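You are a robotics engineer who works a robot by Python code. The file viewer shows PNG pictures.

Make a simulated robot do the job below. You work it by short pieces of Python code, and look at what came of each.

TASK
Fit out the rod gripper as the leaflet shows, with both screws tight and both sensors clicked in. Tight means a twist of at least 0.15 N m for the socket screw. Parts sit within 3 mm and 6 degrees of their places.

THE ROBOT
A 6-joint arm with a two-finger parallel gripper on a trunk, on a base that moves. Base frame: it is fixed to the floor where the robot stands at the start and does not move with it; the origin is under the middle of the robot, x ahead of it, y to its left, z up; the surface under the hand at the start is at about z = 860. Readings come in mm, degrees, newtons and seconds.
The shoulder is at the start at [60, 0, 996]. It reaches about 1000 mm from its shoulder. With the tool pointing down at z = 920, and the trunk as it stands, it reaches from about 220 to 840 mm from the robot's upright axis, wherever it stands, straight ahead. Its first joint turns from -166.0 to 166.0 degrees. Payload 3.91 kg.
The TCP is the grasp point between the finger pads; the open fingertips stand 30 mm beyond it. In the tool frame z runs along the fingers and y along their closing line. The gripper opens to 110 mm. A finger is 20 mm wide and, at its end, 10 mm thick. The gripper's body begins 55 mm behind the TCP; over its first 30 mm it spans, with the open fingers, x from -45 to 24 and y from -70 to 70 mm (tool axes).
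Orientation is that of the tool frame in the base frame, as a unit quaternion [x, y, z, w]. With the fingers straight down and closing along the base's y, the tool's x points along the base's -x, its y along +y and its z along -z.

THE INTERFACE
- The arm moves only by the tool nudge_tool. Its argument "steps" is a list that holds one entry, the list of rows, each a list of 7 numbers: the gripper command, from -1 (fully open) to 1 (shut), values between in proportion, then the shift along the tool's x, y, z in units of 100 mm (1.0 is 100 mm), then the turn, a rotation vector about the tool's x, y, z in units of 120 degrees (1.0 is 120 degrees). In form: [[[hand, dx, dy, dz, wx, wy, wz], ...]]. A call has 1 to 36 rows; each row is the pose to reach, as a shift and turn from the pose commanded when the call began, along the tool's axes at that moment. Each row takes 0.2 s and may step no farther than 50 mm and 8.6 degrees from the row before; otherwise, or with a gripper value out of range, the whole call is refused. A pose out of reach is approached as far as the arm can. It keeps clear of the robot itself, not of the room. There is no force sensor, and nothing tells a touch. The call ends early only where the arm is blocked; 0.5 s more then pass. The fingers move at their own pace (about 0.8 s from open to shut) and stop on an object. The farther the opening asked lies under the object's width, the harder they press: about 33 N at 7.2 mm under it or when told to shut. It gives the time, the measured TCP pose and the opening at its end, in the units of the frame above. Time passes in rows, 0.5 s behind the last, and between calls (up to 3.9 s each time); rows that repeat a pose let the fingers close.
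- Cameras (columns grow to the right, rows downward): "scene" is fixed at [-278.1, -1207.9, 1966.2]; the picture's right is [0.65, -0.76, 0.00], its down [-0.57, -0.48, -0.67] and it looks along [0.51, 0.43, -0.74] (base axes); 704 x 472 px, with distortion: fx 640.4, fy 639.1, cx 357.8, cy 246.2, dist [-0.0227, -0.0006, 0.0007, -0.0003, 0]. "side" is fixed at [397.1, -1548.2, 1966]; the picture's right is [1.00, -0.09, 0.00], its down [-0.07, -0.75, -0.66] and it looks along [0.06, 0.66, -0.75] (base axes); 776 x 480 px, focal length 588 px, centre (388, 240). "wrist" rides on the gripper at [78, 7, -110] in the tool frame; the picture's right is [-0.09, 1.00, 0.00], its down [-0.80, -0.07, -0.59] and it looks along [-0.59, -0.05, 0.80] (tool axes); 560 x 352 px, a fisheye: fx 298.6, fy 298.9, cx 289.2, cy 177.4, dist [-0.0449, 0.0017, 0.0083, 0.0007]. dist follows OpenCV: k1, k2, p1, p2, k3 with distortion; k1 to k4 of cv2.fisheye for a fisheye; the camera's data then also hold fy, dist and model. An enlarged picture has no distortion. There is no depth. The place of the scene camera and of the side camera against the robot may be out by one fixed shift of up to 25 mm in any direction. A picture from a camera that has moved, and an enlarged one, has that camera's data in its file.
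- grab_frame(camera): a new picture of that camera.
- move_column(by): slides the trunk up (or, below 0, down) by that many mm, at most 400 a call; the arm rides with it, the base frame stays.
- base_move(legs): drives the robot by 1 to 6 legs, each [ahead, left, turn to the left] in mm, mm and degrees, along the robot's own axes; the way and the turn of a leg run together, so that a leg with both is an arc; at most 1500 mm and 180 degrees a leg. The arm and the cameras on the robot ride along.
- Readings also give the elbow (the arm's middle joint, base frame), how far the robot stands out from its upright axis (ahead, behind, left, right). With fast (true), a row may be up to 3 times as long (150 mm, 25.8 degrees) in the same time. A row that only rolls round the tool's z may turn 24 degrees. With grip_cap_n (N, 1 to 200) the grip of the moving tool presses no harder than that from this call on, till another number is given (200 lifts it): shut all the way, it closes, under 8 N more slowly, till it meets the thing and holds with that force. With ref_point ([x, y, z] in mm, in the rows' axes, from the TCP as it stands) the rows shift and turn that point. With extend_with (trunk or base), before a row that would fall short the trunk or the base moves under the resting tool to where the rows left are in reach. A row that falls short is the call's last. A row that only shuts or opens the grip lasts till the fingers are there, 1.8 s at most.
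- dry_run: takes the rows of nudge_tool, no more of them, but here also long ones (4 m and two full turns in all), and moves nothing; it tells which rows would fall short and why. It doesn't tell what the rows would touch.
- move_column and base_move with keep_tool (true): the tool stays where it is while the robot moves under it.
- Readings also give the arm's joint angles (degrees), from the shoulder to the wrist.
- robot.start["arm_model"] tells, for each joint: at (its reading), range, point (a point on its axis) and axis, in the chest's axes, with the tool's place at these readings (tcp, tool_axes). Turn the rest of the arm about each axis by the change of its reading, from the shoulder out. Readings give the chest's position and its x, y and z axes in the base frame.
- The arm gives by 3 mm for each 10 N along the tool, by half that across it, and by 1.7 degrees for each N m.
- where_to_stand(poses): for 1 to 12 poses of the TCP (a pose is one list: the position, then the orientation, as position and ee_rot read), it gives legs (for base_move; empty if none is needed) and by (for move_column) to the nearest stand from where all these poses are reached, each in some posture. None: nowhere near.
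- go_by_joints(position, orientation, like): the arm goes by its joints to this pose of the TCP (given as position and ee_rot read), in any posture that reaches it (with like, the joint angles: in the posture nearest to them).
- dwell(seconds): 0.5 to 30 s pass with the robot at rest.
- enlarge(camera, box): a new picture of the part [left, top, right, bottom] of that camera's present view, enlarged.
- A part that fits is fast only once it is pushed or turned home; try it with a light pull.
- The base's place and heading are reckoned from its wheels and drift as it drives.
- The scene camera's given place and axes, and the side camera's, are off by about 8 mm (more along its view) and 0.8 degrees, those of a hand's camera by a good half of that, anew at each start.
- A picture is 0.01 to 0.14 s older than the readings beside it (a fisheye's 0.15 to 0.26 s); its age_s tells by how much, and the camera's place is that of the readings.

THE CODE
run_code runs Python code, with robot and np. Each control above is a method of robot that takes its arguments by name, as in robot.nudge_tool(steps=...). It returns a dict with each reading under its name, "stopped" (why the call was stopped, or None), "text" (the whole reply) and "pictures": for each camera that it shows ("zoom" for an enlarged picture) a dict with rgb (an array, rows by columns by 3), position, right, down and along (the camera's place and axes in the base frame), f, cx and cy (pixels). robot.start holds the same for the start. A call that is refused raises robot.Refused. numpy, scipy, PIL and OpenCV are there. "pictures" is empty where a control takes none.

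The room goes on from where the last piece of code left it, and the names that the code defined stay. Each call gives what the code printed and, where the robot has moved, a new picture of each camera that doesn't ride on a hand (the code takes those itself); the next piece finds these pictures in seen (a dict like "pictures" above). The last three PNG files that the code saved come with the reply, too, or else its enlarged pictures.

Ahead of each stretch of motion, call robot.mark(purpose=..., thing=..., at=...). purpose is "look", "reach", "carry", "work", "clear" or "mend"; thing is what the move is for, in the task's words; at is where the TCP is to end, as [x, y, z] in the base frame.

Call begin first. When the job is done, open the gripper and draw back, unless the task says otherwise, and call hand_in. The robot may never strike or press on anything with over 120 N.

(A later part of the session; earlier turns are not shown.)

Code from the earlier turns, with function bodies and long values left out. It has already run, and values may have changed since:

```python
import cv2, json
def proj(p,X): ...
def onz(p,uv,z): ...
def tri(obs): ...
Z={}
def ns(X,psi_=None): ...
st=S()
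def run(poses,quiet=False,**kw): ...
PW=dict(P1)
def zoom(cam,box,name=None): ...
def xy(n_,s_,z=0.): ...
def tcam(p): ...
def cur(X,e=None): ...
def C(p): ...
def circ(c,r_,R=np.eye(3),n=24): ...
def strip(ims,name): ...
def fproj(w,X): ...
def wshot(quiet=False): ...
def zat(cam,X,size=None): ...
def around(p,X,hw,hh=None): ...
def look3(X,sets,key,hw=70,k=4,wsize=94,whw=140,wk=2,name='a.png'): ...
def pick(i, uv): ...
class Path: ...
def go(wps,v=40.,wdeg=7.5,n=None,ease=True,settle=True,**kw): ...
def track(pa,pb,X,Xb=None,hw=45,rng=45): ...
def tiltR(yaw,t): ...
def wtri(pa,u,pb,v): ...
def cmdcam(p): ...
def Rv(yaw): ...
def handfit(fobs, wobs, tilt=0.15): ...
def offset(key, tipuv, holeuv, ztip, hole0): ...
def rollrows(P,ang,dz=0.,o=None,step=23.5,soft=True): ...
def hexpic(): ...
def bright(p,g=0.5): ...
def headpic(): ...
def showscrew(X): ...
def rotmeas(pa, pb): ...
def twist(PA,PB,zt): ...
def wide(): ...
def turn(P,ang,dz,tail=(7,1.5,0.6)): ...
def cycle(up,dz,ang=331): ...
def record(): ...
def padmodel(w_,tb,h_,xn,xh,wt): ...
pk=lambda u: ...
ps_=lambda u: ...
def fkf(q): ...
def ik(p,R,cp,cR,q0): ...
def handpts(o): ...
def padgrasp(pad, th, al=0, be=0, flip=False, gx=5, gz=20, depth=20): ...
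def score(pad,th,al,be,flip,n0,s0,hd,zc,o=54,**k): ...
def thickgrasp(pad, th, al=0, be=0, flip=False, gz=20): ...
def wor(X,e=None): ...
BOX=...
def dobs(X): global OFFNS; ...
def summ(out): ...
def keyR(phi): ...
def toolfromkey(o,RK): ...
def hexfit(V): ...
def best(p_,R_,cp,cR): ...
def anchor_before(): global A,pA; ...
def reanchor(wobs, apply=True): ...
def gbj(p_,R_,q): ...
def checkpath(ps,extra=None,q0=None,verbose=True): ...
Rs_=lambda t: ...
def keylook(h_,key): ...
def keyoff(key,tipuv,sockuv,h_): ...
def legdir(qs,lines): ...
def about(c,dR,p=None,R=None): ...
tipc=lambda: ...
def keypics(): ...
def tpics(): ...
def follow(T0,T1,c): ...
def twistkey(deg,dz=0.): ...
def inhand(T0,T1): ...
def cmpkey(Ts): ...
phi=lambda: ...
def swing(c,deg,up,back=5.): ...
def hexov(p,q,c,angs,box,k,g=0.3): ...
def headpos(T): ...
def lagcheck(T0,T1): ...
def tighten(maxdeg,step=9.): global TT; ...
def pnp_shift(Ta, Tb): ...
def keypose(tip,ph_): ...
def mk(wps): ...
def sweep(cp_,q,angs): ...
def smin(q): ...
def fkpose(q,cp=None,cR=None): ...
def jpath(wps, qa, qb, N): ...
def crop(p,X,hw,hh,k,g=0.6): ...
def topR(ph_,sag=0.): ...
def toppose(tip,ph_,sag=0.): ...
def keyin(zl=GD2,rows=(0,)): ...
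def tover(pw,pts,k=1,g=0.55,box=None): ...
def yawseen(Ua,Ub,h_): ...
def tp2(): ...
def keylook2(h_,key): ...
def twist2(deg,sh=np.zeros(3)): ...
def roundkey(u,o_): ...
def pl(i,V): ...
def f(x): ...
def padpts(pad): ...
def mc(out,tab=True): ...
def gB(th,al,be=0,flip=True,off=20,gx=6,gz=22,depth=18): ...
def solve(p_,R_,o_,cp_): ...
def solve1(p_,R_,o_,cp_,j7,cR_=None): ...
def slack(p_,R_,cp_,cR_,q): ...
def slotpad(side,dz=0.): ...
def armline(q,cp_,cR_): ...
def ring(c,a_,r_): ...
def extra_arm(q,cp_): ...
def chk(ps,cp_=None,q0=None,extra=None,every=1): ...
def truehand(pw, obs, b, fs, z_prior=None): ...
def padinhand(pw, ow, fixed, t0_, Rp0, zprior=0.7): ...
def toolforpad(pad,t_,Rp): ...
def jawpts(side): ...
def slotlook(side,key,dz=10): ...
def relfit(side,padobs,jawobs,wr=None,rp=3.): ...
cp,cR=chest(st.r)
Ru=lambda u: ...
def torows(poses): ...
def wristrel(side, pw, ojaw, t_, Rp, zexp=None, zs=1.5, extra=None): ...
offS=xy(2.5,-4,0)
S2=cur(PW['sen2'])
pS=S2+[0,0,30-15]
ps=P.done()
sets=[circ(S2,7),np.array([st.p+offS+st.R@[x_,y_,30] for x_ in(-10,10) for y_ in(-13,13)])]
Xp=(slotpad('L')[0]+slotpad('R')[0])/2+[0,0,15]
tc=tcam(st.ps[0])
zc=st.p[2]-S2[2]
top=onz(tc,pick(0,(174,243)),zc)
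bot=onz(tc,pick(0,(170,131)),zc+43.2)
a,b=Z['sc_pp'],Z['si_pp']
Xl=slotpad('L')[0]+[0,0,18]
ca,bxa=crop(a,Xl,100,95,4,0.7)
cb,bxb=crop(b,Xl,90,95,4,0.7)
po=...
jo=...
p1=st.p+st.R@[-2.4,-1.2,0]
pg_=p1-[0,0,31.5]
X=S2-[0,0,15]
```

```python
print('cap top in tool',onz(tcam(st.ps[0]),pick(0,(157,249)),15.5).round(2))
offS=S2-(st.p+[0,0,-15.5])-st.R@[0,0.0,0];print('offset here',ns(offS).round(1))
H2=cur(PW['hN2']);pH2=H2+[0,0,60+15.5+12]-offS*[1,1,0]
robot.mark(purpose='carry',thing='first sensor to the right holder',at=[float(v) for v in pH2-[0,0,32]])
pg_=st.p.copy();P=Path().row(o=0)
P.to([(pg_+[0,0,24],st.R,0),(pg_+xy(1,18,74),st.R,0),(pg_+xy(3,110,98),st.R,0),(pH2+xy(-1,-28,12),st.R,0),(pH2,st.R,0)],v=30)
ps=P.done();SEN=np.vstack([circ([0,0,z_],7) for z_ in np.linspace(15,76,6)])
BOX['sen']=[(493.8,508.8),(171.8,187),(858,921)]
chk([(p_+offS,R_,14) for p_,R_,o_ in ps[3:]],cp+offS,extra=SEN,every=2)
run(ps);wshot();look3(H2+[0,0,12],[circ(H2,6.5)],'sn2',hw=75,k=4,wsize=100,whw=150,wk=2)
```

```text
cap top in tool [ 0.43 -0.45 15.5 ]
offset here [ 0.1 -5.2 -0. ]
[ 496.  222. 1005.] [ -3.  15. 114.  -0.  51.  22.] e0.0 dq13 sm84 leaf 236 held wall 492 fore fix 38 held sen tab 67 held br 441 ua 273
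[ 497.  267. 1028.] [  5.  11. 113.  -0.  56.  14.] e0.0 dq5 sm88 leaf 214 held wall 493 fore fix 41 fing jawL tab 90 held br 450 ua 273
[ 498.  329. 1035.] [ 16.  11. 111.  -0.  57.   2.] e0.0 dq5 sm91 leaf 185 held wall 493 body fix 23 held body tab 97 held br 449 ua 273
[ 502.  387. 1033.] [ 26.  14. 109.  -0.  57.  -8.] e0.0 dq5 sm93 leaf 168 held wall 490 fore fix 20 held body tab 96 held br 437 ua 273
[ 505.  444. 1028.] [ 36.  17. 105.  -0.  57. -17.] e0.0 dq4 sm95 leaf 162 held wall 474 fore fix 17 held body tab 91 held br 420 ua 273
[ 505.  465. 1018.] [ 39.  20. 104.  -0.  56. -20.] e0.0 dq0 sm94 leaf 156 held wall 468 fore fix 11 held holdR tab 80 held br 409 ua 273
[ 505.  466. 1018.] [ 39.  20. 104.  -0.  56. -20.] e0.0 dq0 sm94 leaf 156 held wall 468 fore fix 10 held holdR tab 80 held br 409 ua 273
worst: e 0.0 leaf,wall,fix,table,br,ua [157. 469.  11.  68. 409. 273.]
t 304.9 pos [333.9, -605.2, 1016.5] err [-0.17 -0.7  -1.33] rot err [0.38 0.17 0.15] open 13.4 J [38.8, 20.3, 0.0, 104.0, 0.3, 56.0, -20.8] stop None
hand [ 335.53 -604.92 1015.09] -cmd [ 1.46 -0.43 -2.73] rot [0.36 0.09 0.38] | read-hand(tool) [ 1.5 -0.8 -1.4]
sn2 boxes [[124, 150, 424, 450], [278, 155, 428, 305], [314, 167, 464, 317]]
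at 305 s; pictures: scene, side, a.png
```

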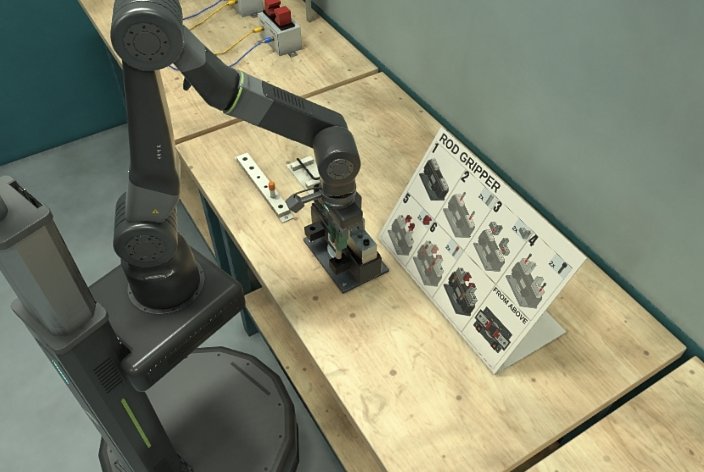

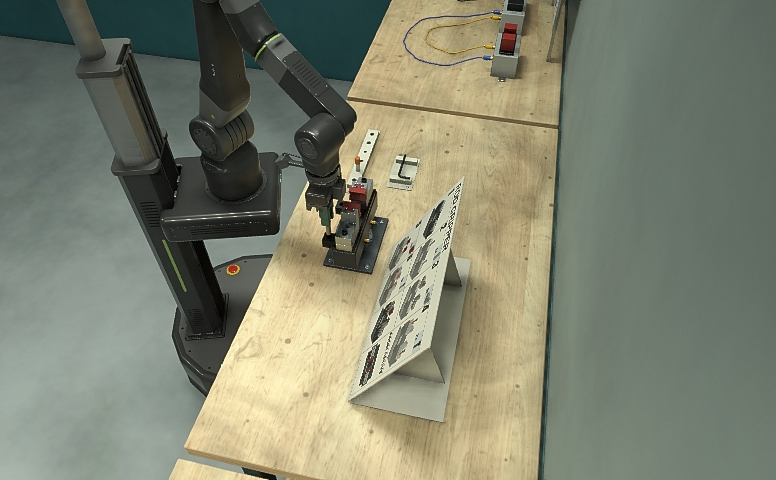

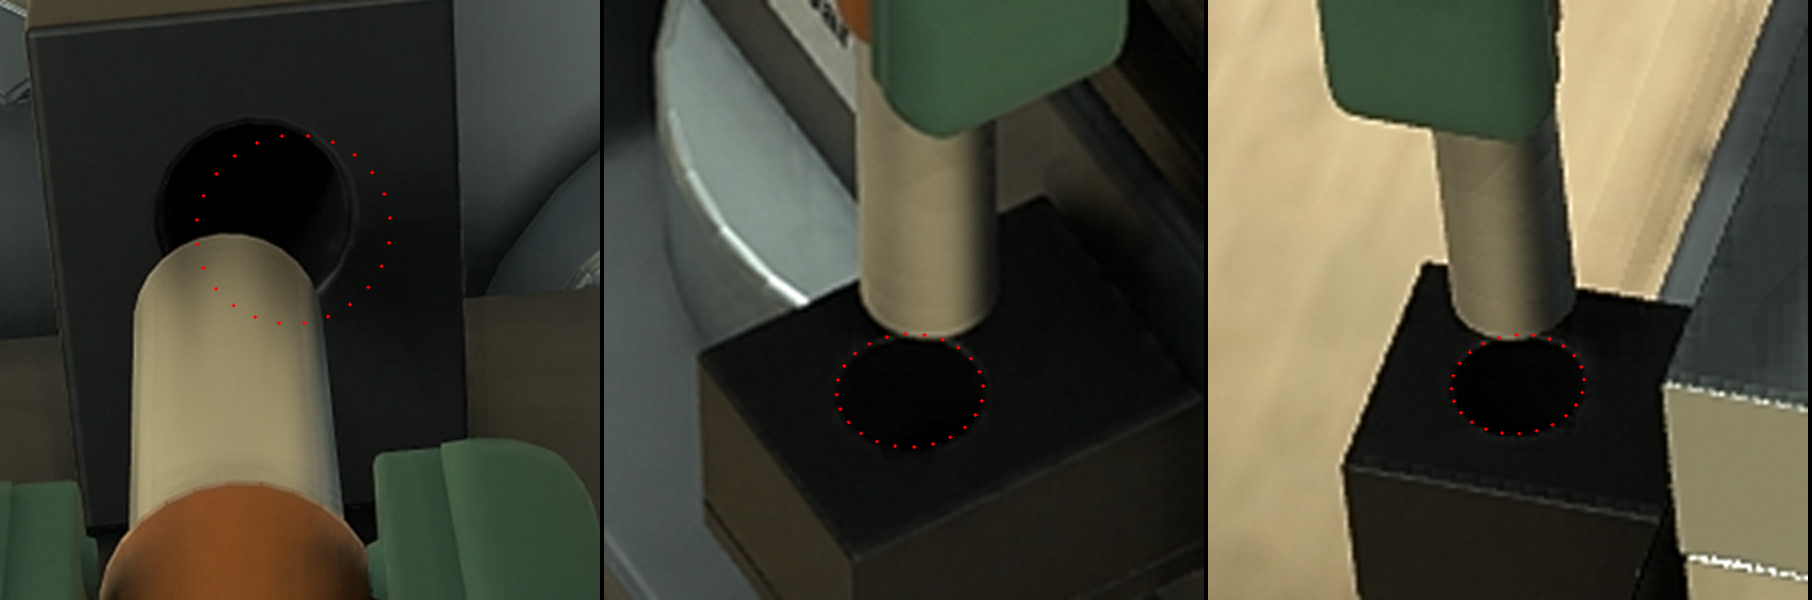

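```python
d=offset('sn2',[(227,319),(929.5,287),(1514,293)],[(257,212),(911,391),(1518,384)],75.5,H2)
p1=st.p-d+[0,0,1.8]
robot.mark(purpose='work',thing='first sensor into the right holder',at=[float(v) for v in p1-[0,0,22]])
go([(p1+[0,0,4],st.R,0),(p1,st.R,0)],v=5);wshot()
def senlook(H,key):
    X=H+[0,0,6];pw=zoom('wrist',[246,2,340,96]);a=zat('scene',X);b=zat('side',X);Z['w_'+key],Z['sc_'+key],Z['si_'+key]=pw,a,b
    u=proj(tcam(pw),np.array([0,0,75.5])).astype(int);st.ps=[pw,a,b]
    st.bx=[[u[0]-75,u[1]-85,u[0]+75,u[1]+85],around(a,X,38,44),around(b,X,38,44)];st.ks=[4,8,8]
    strip([cv2.resize(bright(p,0.45)[b_[1]:b_[3],b_[0]:b_[2]],None,fx=k,fy=k,interpolation=cv2.INTER_CUBIC) for p,b_,k in zip(st.ps,st.bx,st.ks)],'a.png')
print(fproj(st.w,st.h[0]+st.h[1]@[0,0,75.5]))
```

```text
tip in tool [-0.81 -0.07 75.5 ] tip - hole (n,s,z) [ 1.12  2.28 15.97] res [-1.1 -0.4  0.9  0.1 -1.6  0.4]
t 306.2 pos [332.8, -601.7, 1001.9] err [-0.91  0.28 -1.76] rot err [0.38 0.17 0.15] open 13.4 J [38.6, 21.6, 0.0, 105.4, 0.3, 53.3, -20.6] stop None
hand [ 334.97 -601.78 1000.15] -cmd [ 1.26  0.2  -3.51] rot [0.4  0.11 0.35] | read-hand(tool) [ 2.1 -0.6 -1.7]
[294.93 103.7 ]
at 306 s; pictures: scene, side
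```

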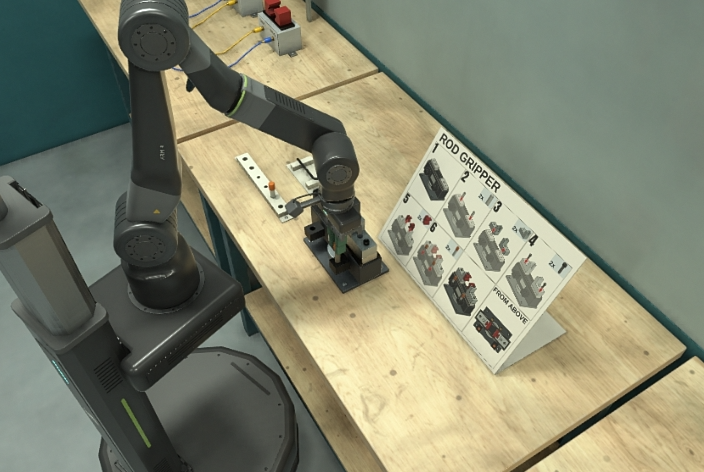

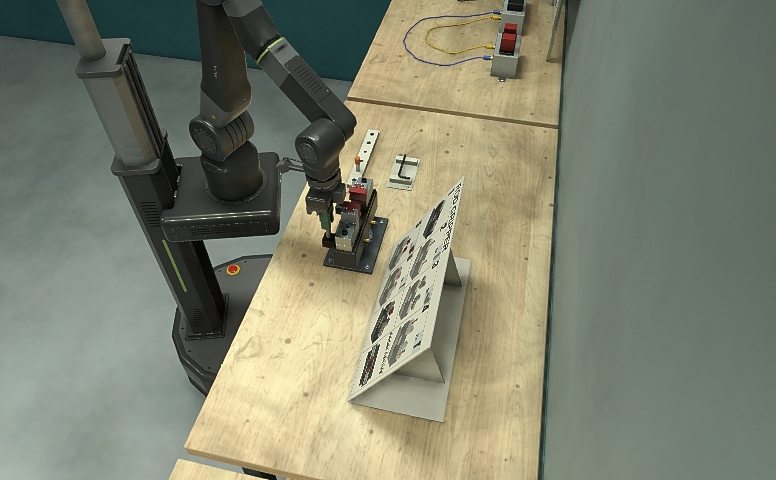

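```python
def senlook(H,key):
    X=H+[0,0,6];pw=zoom('wrist',[248,57,342,151]);a=zat('scene',X);b=zat('side',X);Z['w_'+key],Z['sc_'+key],Z['si_'+key]=pw,a,b
    u=proj(tcam(pw),np.array([0,0,75.5])).astype(int);st.ps=[pw,a,b]
    st.bx=[[u[0]-75,u[1]-85,u[0]+75,u[1]+85],around(a,X,38,44),around(b,X,38,44)];st.ks=[4,8,8]
    strip([cv2.resize(bright(p,0.45)[b_[1]:b_[3],b_[0]:b_[2]],None,fx=k,fy=k,interpolation=cv2.INTER_CUBIC) for p,b_,k in zip(st.ps,st.bx,st.ks)],'a.png')
senlook(H2,'sn3')
```

```text
at 306 s; pictures: a.png
```

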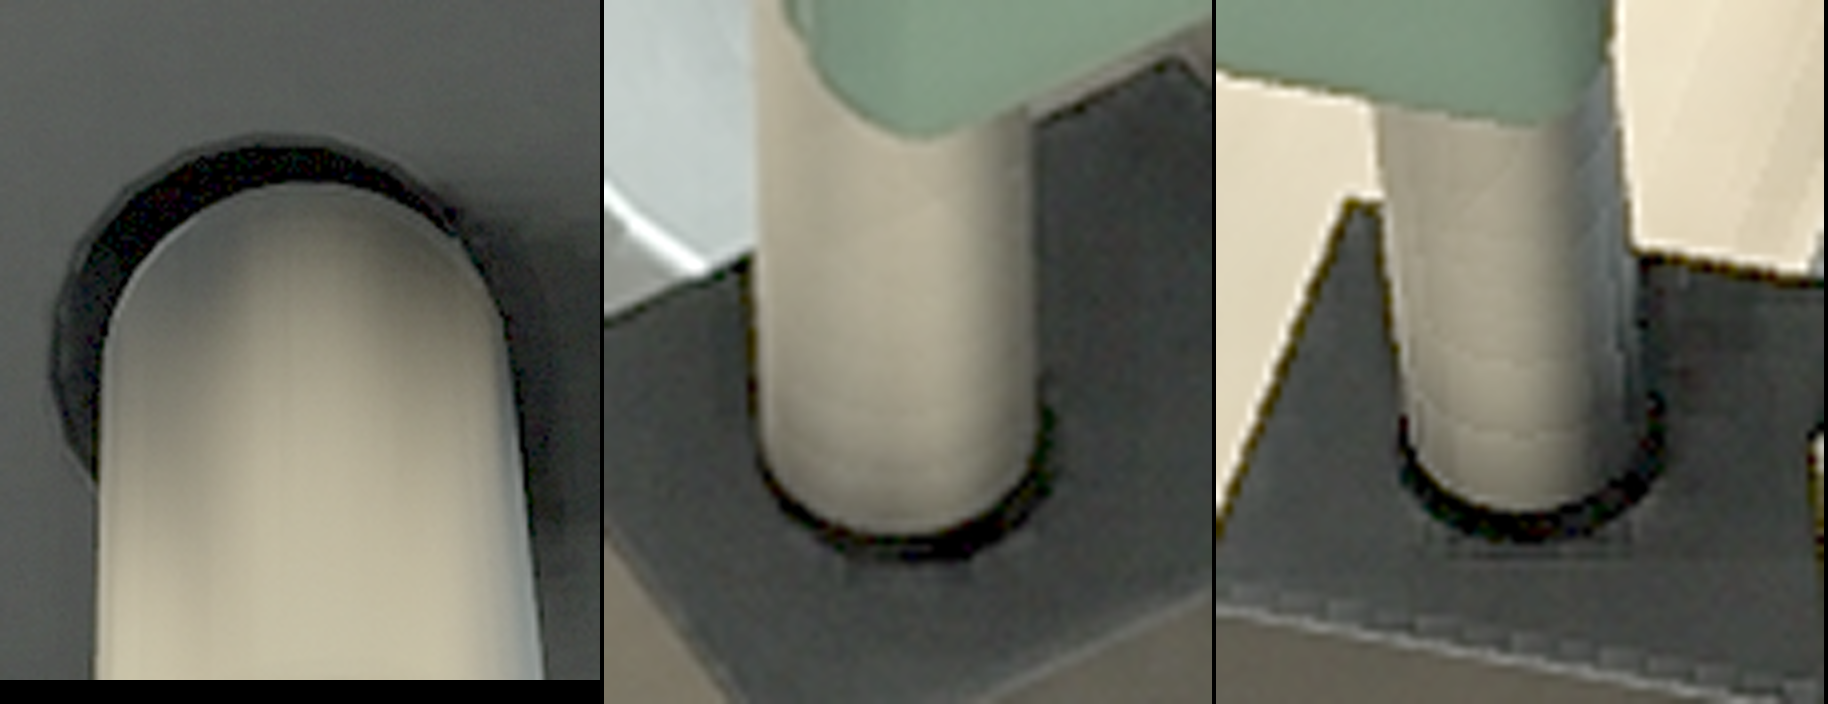

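```python
d=offset('sn3',[(306,367),(898,433),(1526,421)],[(278,341),(906,452),(1533,444)],72,H2)
pm2=st.p-d*[0.85,0.85,1]   # tip at the mouth
P=Path().row(pm2+[0,0,d[2]*0.7])
for z_ in (0.5,2.5,5.5,8.5,10,10.05):P.row(pm2-[0,0,z_])
P.run();wshot()
def senpics(H,key):
    X=H+[0,0,22];a=zat('scene',X);b=zat('side',X);pw=zoom('wrist',[235,60,365,190]);Z['w_'+key],Z['sc_'+key],Z['si_'+key]=pw,a,b
    ca,bxa=crop(a,X,75,100,4,0.55);cb,bxb=crop(b,X,75,100,4,0.55);st.bx=[[0,0,560,560],bxa,bxb];st.ks=[1,4,4];st.ps=[pw,a,b]
    strip([bright(pw,0.55),ca,cb],'a.png')
senpics(H2,'sn4')
```

```text
tip in tool [ 0.62  0.05 72.  ] tip - hole (n,s,z) [ 0.06 -0.6   1.2 ] res [ 1.1  1.7  0.4 -1.4  1.8 -0.3]
t 307.8 pos [334.7, -602.8, 991.0] err [ 1.2  -0.35 -1.41] rot err [0.36 0.06 0.15] open 13.4 J [38.6, 22.7, 0.0, 106.2, 0.3, 51.3, -20.7] stop None
hand [ 335.48 -603.87  988.56] -cmd [ 1.98 -1.42 -3.85] rot [0.31 0.06 0.35] | read-hand(tool) [ 1.1  0.8 -2.4]
at 308 s; pictures: scene, side, a.png
```

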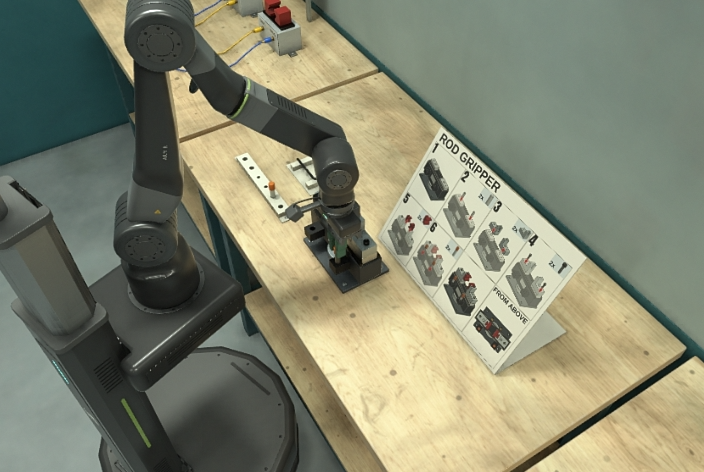

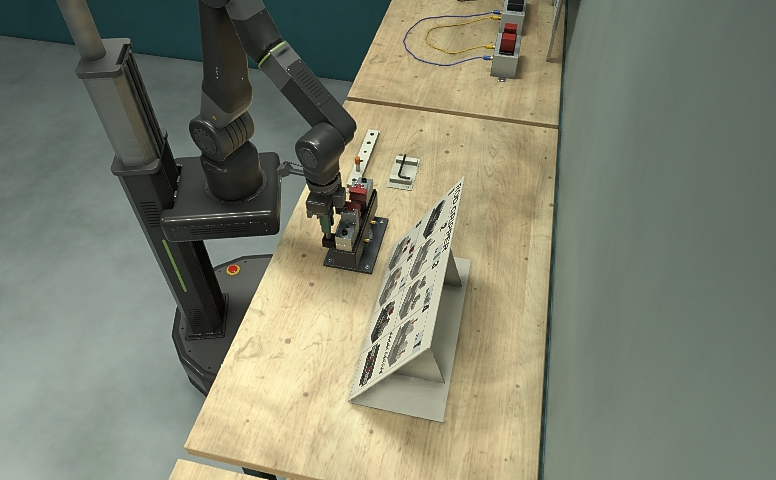

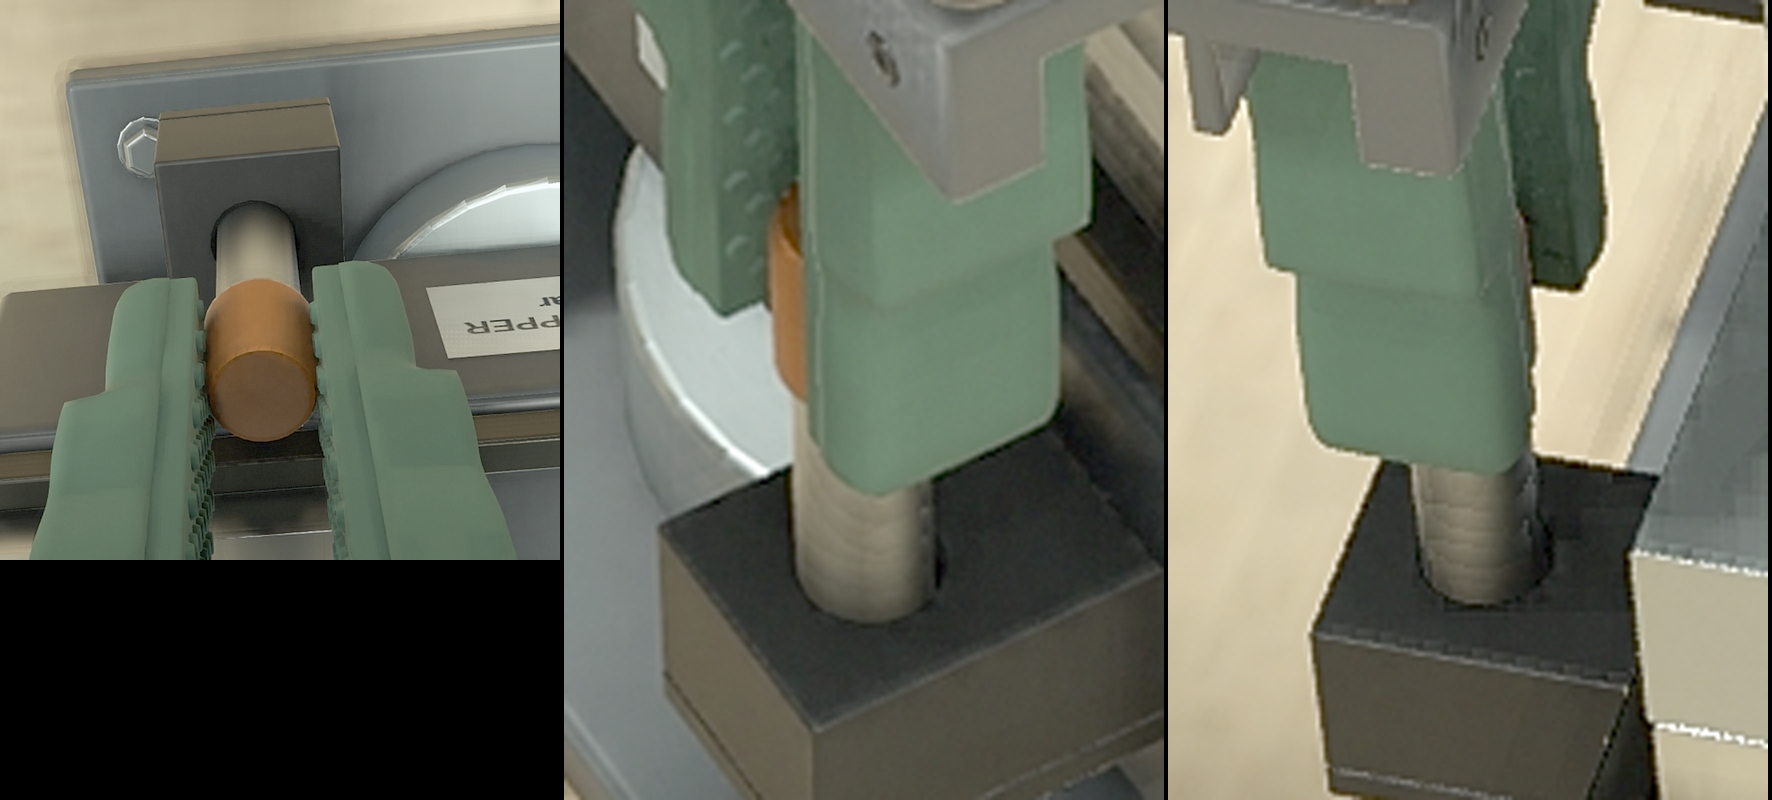

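```python
def snap(H):
    X=H+[0,0,22];return dict(p=st.p.copy(),sc=zat('scene',X),si=zat('side',X),w=zoom('wrist',[235,60,365,190]),read=np.array(st.r['position']),open=st.r['opening'])
def descent(Sa,Sb,H,off):
    v_=np.array([0,-16,22.]);X0=Sa['p']+off+st.R@v_;dz=[]
    for k in('sc','si'):
        u,mx=track(Sa[k],Sb[k],X0,X0+(Sb['p']-Sa['p']),hw=26,rng=30);q=C(Sb[k]);u0=proj(q,X0);g=proj(q,X0+[0,0,1])-u0;dz.append(((u-u0)@g/(g@g),mx))
    g=lambda p:cv2.cvtColor(bright(p,0.6),cv2.COLOR_RGB2GRAY).astype(np.float32);A_,B_=g(Sa['w']),g(Sb['w'])
    u=proj(tcam(Sa['w']),np.array([0,0,15.5])).astype(int);t=A_[u[1]-55:u[1]+5,u[0]-38:u[0]+38];m=cv2.matchTemplate(B_[u[1]-85:u[1]+45,u[0]-48:u[0]+48],t,cv2.TM_CCOEFF_NORMED);l=cv2.minMaxLoc(m)[3]
    print('cmd dz %.1f'%(Sb['p'][2]-Sa['p'][2]),'seen',np.round(dz,2).tolist(),'read %.1f'%(Sb['read'][2]-Sa['read'][2]),'cap shift px',(l[0]-10,l[1]-30),'open',Sb['open'])
    return np.mean([d[0] for d in dz])
offH=H2-(pm2+[0,0,-72]);offH[2]=0
SS=[snap(H2)];pb_=st.p+xy(0.3,0,0)
for z_ in (7,11,15):
    z0=pb_[2]-st.p[2];Path().row(pb_-[0,0,z0+(z_-z0)*0.55]).row(pb_-[0,0,z_-0.03]).row(pb_-[0,0,z_]).run(quiet=True);wshot(True);SS.append(snap(H2));dz=descent(SS[0],SS[-1],H2,offH)
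    if z_+dz>4.5:break
senpics(H2,'sn5')
```

```text
cmd dz -7.0 seen [[-6.9, 0.99], [-5.75, 0.71]] read -7.2 cap shift px (0, 0) open 13.4
cmd dz -11.0 seen [[-8.05, 0.99], [-6.9, 0.65]] read -8.9 cap shift px (0, 0) open 13.4
cmd dz -15.0 seen [[-8.04, 0.99], [-6.89, 0.65]] read -8.9 cap shift px (0, 0) open 13.4
at 310 s; pictures: scene, side, a.png
```

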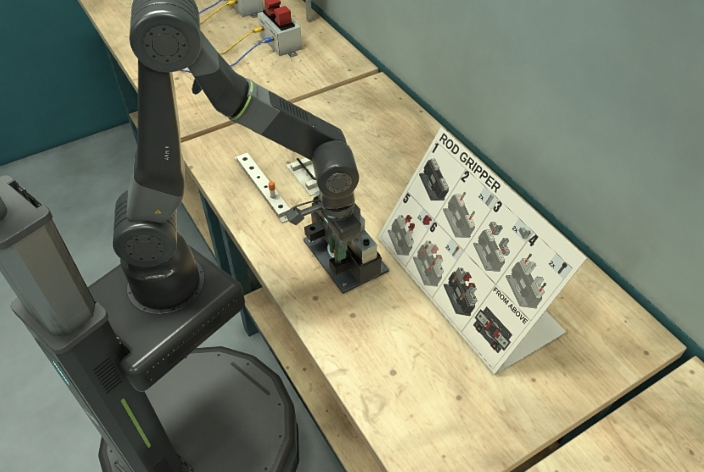

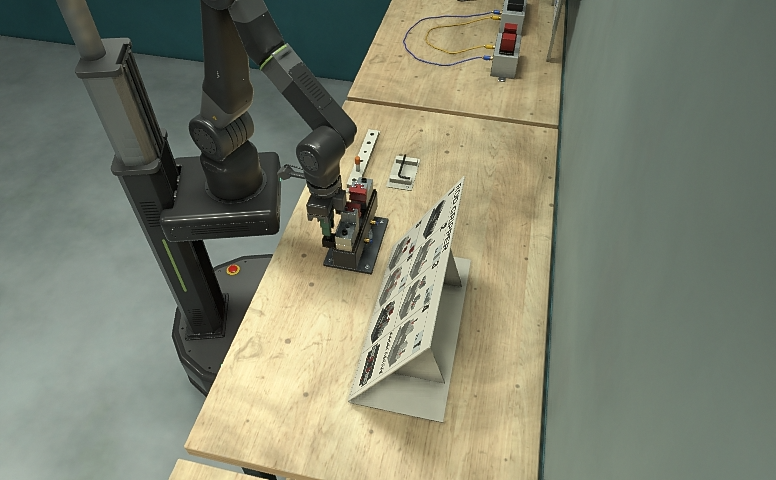

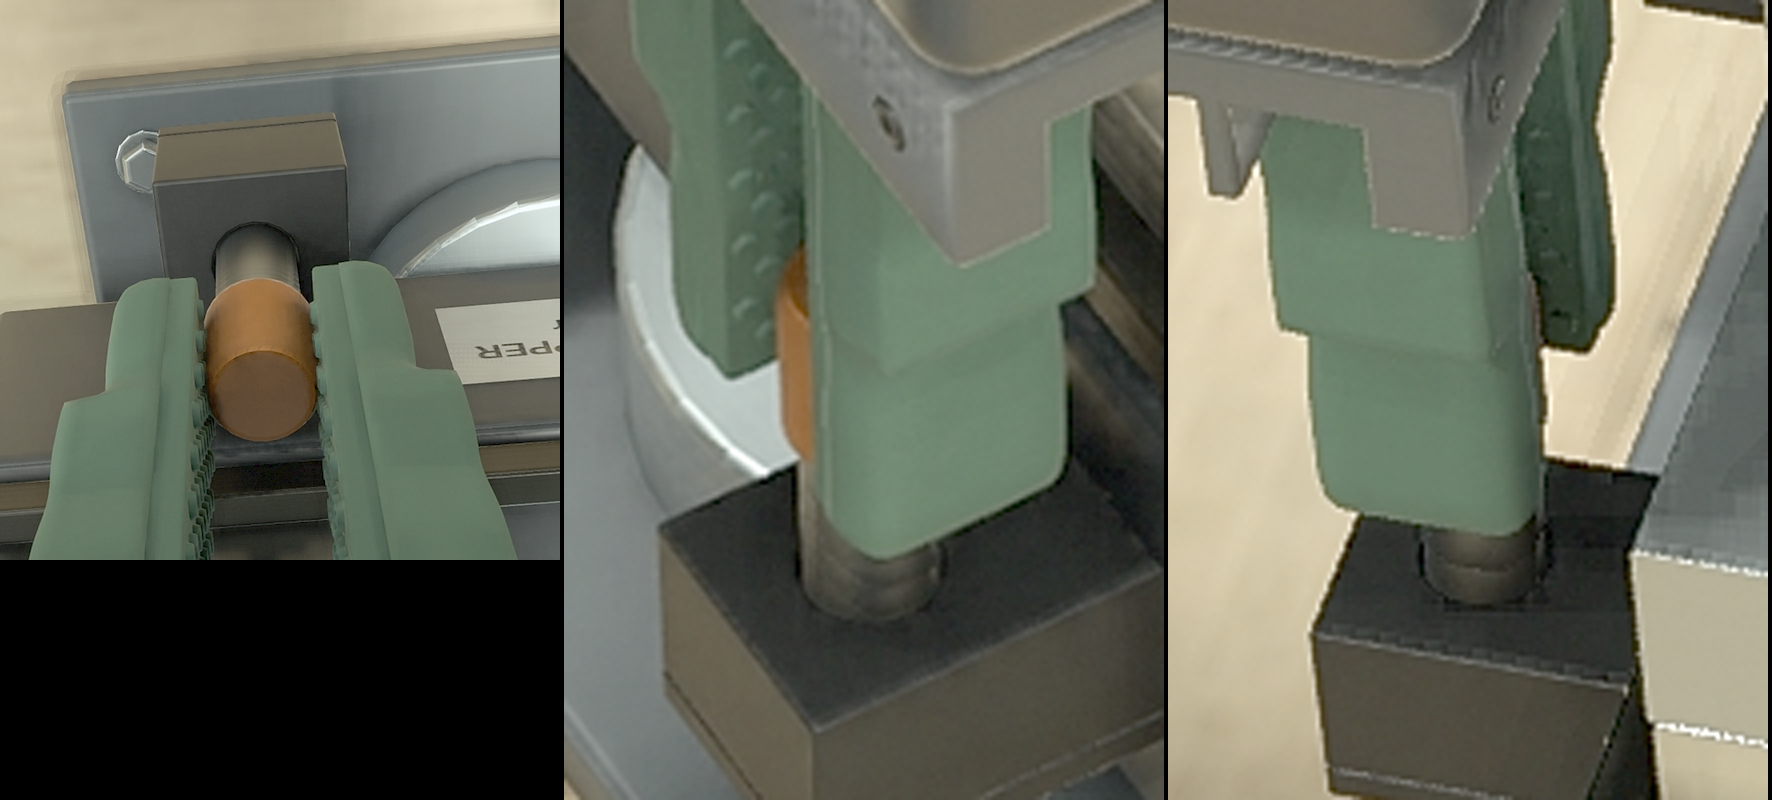

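```python
zs_=pb_[2]-8.1
Path().row(np.r_[pb_[:2],zs_-2]).row(np.r_[pb_[:2],zs_+1]).row(np.r_[pb_[:2],zs_+2.2]).row(np.r_[pb_[:2],zs_+2.21]).run();wshot(True);SS.append(snap(H2));descent(SS[0],SS[-1],H2,offH)
```

```text
t 310.8 pos [334.3, -602.9, 982.1] err [ 0.51 -0.36 -4.42] rot err [0.   0.   0.27] open 13.4 J [38.4, 23.5, 0.0, 106.9, 0.0, 49.6, -20.2] stop None
cmd dz -5.9 seen [[-8.19, 0.99], [-6.84, 0.65]] read -8.9 cap shift px (0, 0) open 13.4
at 311 s; pictures: scene, side, 857_zoom.png, 858_zoom.png, 859_zoom.png
```

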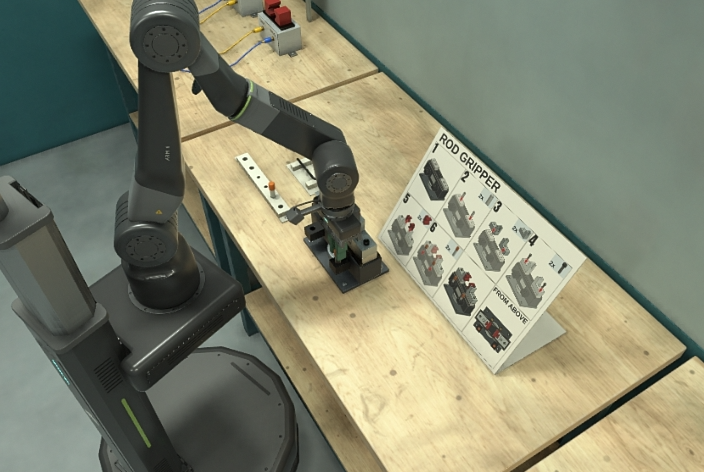

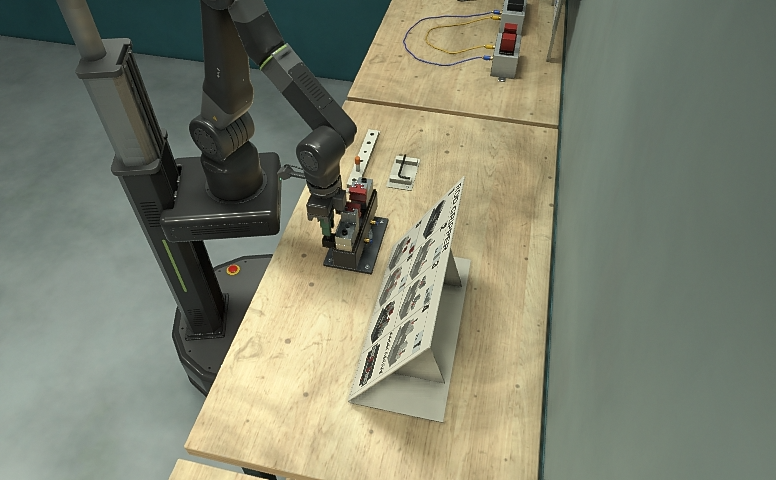

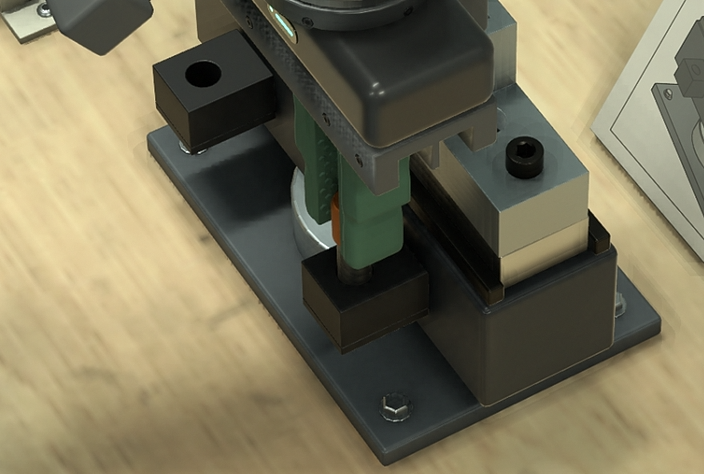

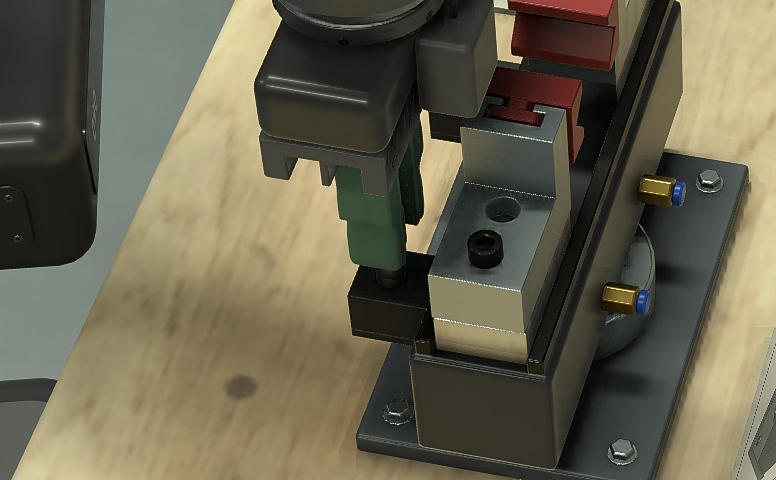

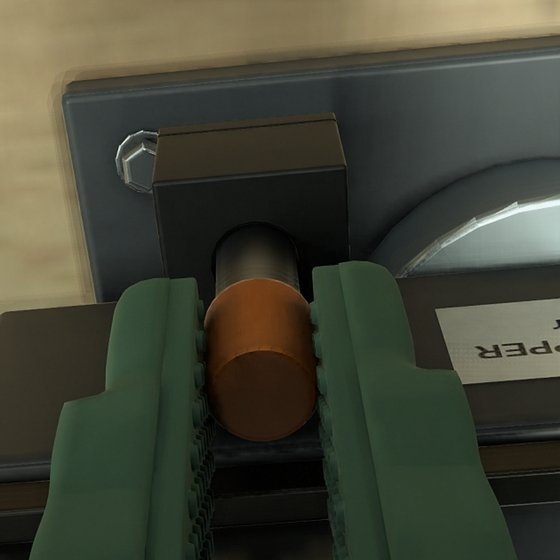

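```python
BOX['senR']=[(504,519),(469,484),(928,970)]
S1=cur(PW['sen1']);pg1=pg_+(S1-S2)+st.R@[0.4,-0.45,0]
robot.mark(purpose='clear',thing='first sensor',at=[float(v) for v in np.r_[pb_[:2],zs_+30]])
p0_=np.r_[pb_[:2],zs_]
P=Path().row(p0_).row(o=22).to([(p0_+[0,0,22],st.R,25),(p0_+xy(-3,-40,40),st.R,26),(xy(497,290,1020),st.R,26),(pg1+xy(0,18,52),st.R,26),(pg1+[0,0,24],st.R,26)],v=36)
ps=P.done();chk([(p_+offS,R_,o_) for p_,R_,o_ in ps[3:]],cp+offS,every=2)
run(ps[:4],quiet=True);robot.mark(purpose='reach',thing='second sensor',at=[float(v) for v in pg1]);run(ps[4:]);wshot()
look3(S1-[0,0,15],[circ(S1,7)],'sm0',hw=100,k=3,wsize=130,whw=200,wk=1)
a=zat('scene',H2+[0,0,15]);b=zat('side',H2+[0,0,15]);strip([crop(a,H2+[0,0,15],100,110,3)[0],crop(b,H2+[0,0,15],100,110,3)[0]],'b.png')
```

```text
[ 503.  449. 1019.] [ 36.  18. 106.  -0.  56. -18.] e0.0 dq6 sm93 leaf 178 fing wall 474 fore fix 16 fing senR tab 127 fing br 414 ua 273
[ 500.  380. 1024.] [ 25.  14. 110.  -0.  56.  -7.] e0.0 dq5 sm90 leaf 185 fing wall 492 body fix 24 fing padL tab 132 fing br 435 ua 273
[ 498.  311. 1021.] [ 13.  12. 113.  -0.  55.   6.] e0.0 dq6 sm88 leaf 197 fing wall 494 body fix 30 fing jawL tab 130 fing br 445 ua 273
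[ 496.  243. 1013.] [  0.  13. 114.  -0.  53.  18.] e0.0 dq6 sm86 leaf 227 fing wall 493 fore fix 52 fing body tab 121 fing br 445 ua 273
[495. 184. 986.] [-10.  18. 114.  -0.  48.  28.] e0.0 dq4 sm81 leaf 253 body wall 492 fore fix 32 fing sen tab 94 fing br 433 ua 273
[495. 169. 962.] [-12.  22. 115.  -0.  43.  31.] e0.0 dq1 sm76 leaf 253 body wall 491 fore fix 9 fing sen tab 70 fing br 422 ua 273
[495. 169. 961.] [-12.  22. 115.  -0.  43.  31.] e0.0 dq0 sm76 leaf 253 body wall 491 fore fix 9 fing sen tab 69 fing br 422 ua 273
worst: e 0.0 leaf,wall,fix,table,br,ua [179. 474.  10.  70. 414. 273.]
t 315.5 pos [415.3, -320.5, 959.3] err [-0.54 -1.08 -1.71] rot err [0.24 0.08 0.27] open 25.6 J [-11.4, 22.1, 0.0, 114.9, 0.4, 43.0, 29.3] stop None
hand [ 416.43 -321.06  958.05] -cmd [ 0.59 -1.64 -2.96] rot [0.25 0.17 0.3 ] | read-hand(tool) [ 1.2  0.2 -1.2]
sm0 boxes [[71, 103, 471, 503], [248, 126, 448, 326], [288, 140, 488, 340]]
at 316 s; pictures: scene, side, a.png, b.png
```

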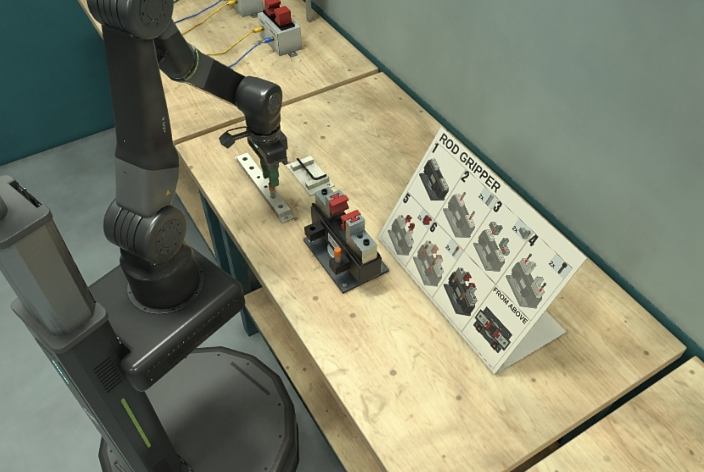

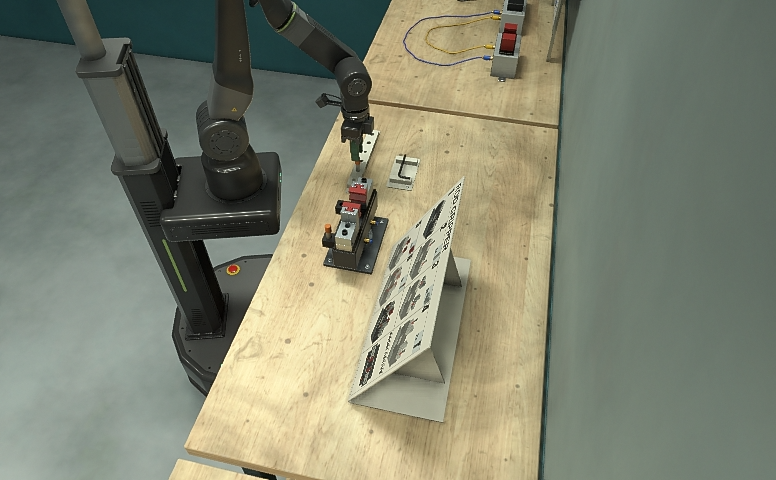

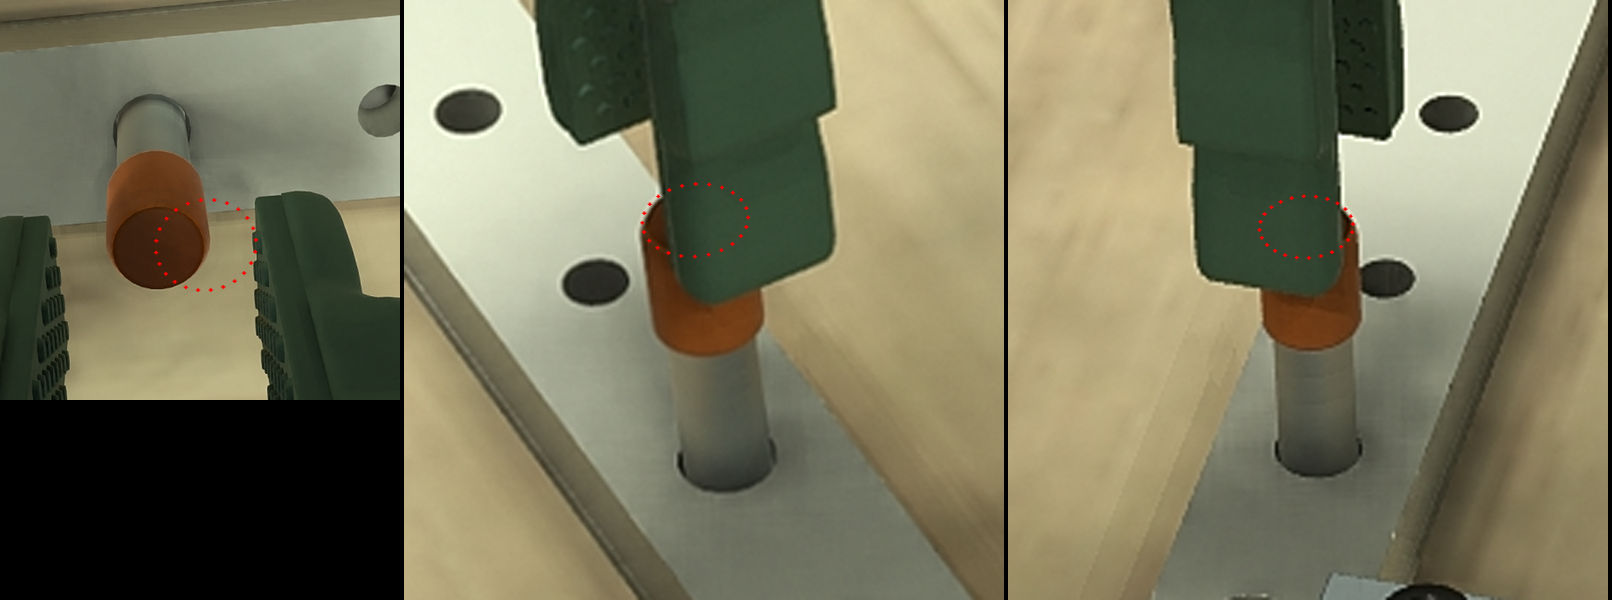

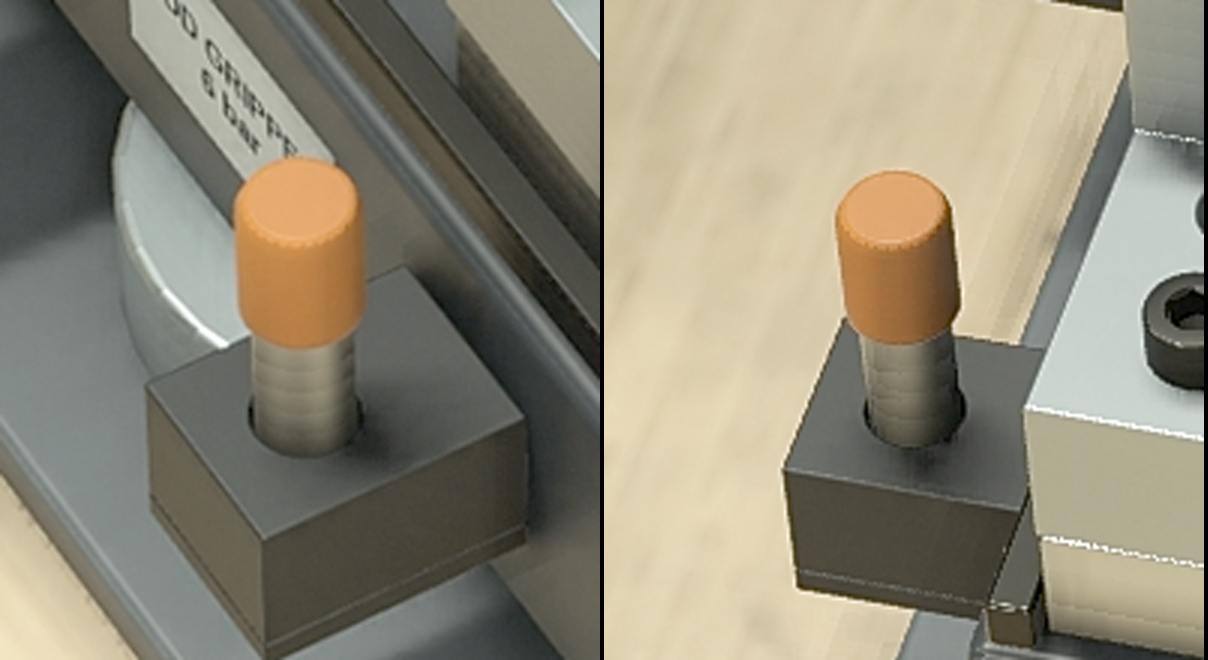

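```python
tc=tcam(st.ps[0]);zc=st.p[2]-S1[2]-0.8
top=onz(tc,pick(0,(158,248)),zc);print('cap top in tool',top.round(2),onz(tc,pick(0,(152,131)),zc+45).round(2))
pg1=st.p+st.R@[top[0],top[1]-0.2,0]-[0,0,zc-15.5]
go([(pg1+[0,0,10],st.R,25),(pg1,st.R,21)],v=14)
H1=cur(PW['hN1']);off1=(H2-pm2)*[1,1,0]*0.6+(S1-pg1)*[1,1,0]*0.4;print(ns(off1))
pH1=H1*[1,1,0]-off1+[0,0,pm2[2]+(H1[2]-H2[2])+9]
robot.mark(purpose='carry',thing='second sensor to the left holder',at=[float(v) for v in pH1-[0,0,27]])
BOX.pop('sen',None)
P=Path().row(o=0).to([(pg1+[0,0,24],st.R,0),(pg1+xy(1,20,68),st.R,0),(pg1+xy(4,90,92),st.R,0),(pH1+xy(-1,-28,12),st.R,0),(pH1,st.R,0)],v=30)
ps=P.done();o_=chk([(p_+off1,R_,14) for p_,R_,o_ in ps[3:]],cp+off1,extra=SEN-[0,0,3],every=2)
run(ps);wshot();look3(H1+[0,0,8],[circ(H1,6.5)],'sm2',hw=75,k=4,wsize=100,whw=150,wk=2)
```

```text
cap top in tool [-0.38  0.17 38.7 ] [-0.88  0.02 83.7 ]
t 316.6 pos [414.7, -319.5, 937.5] err [-1.5   0.06 -0.31] rot err [0.26 0.19 0.15] open 21.5 J [-11.6, 25.4, 0.0, 116.1, 0.4, 38.8, 29.4] stop None
[ 0.81 -4.33 -0.  ]
[496. 184. 999.] [-10.  16. 113.  -0.  51.  28.] e0.0 dq11 sm84 leaf 257 body wall 490 fore fix 46 held rack tab 64 held br 437 ua 272
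[ 498.  227. 1024.] [ -3.  12. 112.  -0.  55.  21.] e0.0 dq4 sm88 leaf 238 held wall 490 fore fix 71 fing jawL tab 90 held br 448 ua 272
[ 501.  282. 1029.] [  7.  12. 112.  -0.  56.  11.] e0.0 dq4 sm89 leaf 203 held wall 490 fore fix 28 held body tab 94 held br 448 ua 272
[ 505.  335. 1021.] [ 17.  14. 111.  -0.  55.   1.] e0.0 dq4 sm89 leaf 172 held wall 487 body fix 16 held holdL tab 86 held br 438 ua 272
[ 505.  354. 1011.] [ 20.  15. 112.  -0.  53.  -2.] e0.0 dq0 sm87 leaf 161 held wall 487 body fix 7 held holdL tab 77 held br 430 ua 272
[ 505.  355. 1011.] [ 20.  15. 112.  -0.  53.  -2.] e0.0 dq0 sm87 leaf 161 held wall 487 body fix 6 held holdL tab 76 held br 430 ua 272
worst: e 0.0 leaf,wall,fix,table,br,ua [161. 487.   7.  65. 430. 272.]
t 319.7 pos [368.7, -498.6, 1009.6] err [ 0.78 -0.75 -1.27] rot err [0.19 0.43 0.27] open 13.4 J [20.7, 16.1, 0.0, 111.2, 0.1, 53.1, -2.7] stop None
hand [ 368.08 -499.77 1007.54] -cmd [ 0.15 -1.92 -3.33] rot [0.08 0.4  0.31] | read-hand(tool) [-0.2  1.3 -2.1]
sm2 boxes [[120, 149, 420, 449], [276, 152, 426, 302], [314, 164, 464, 314]]
at 320 s; pictures: scene, side, a.png
```

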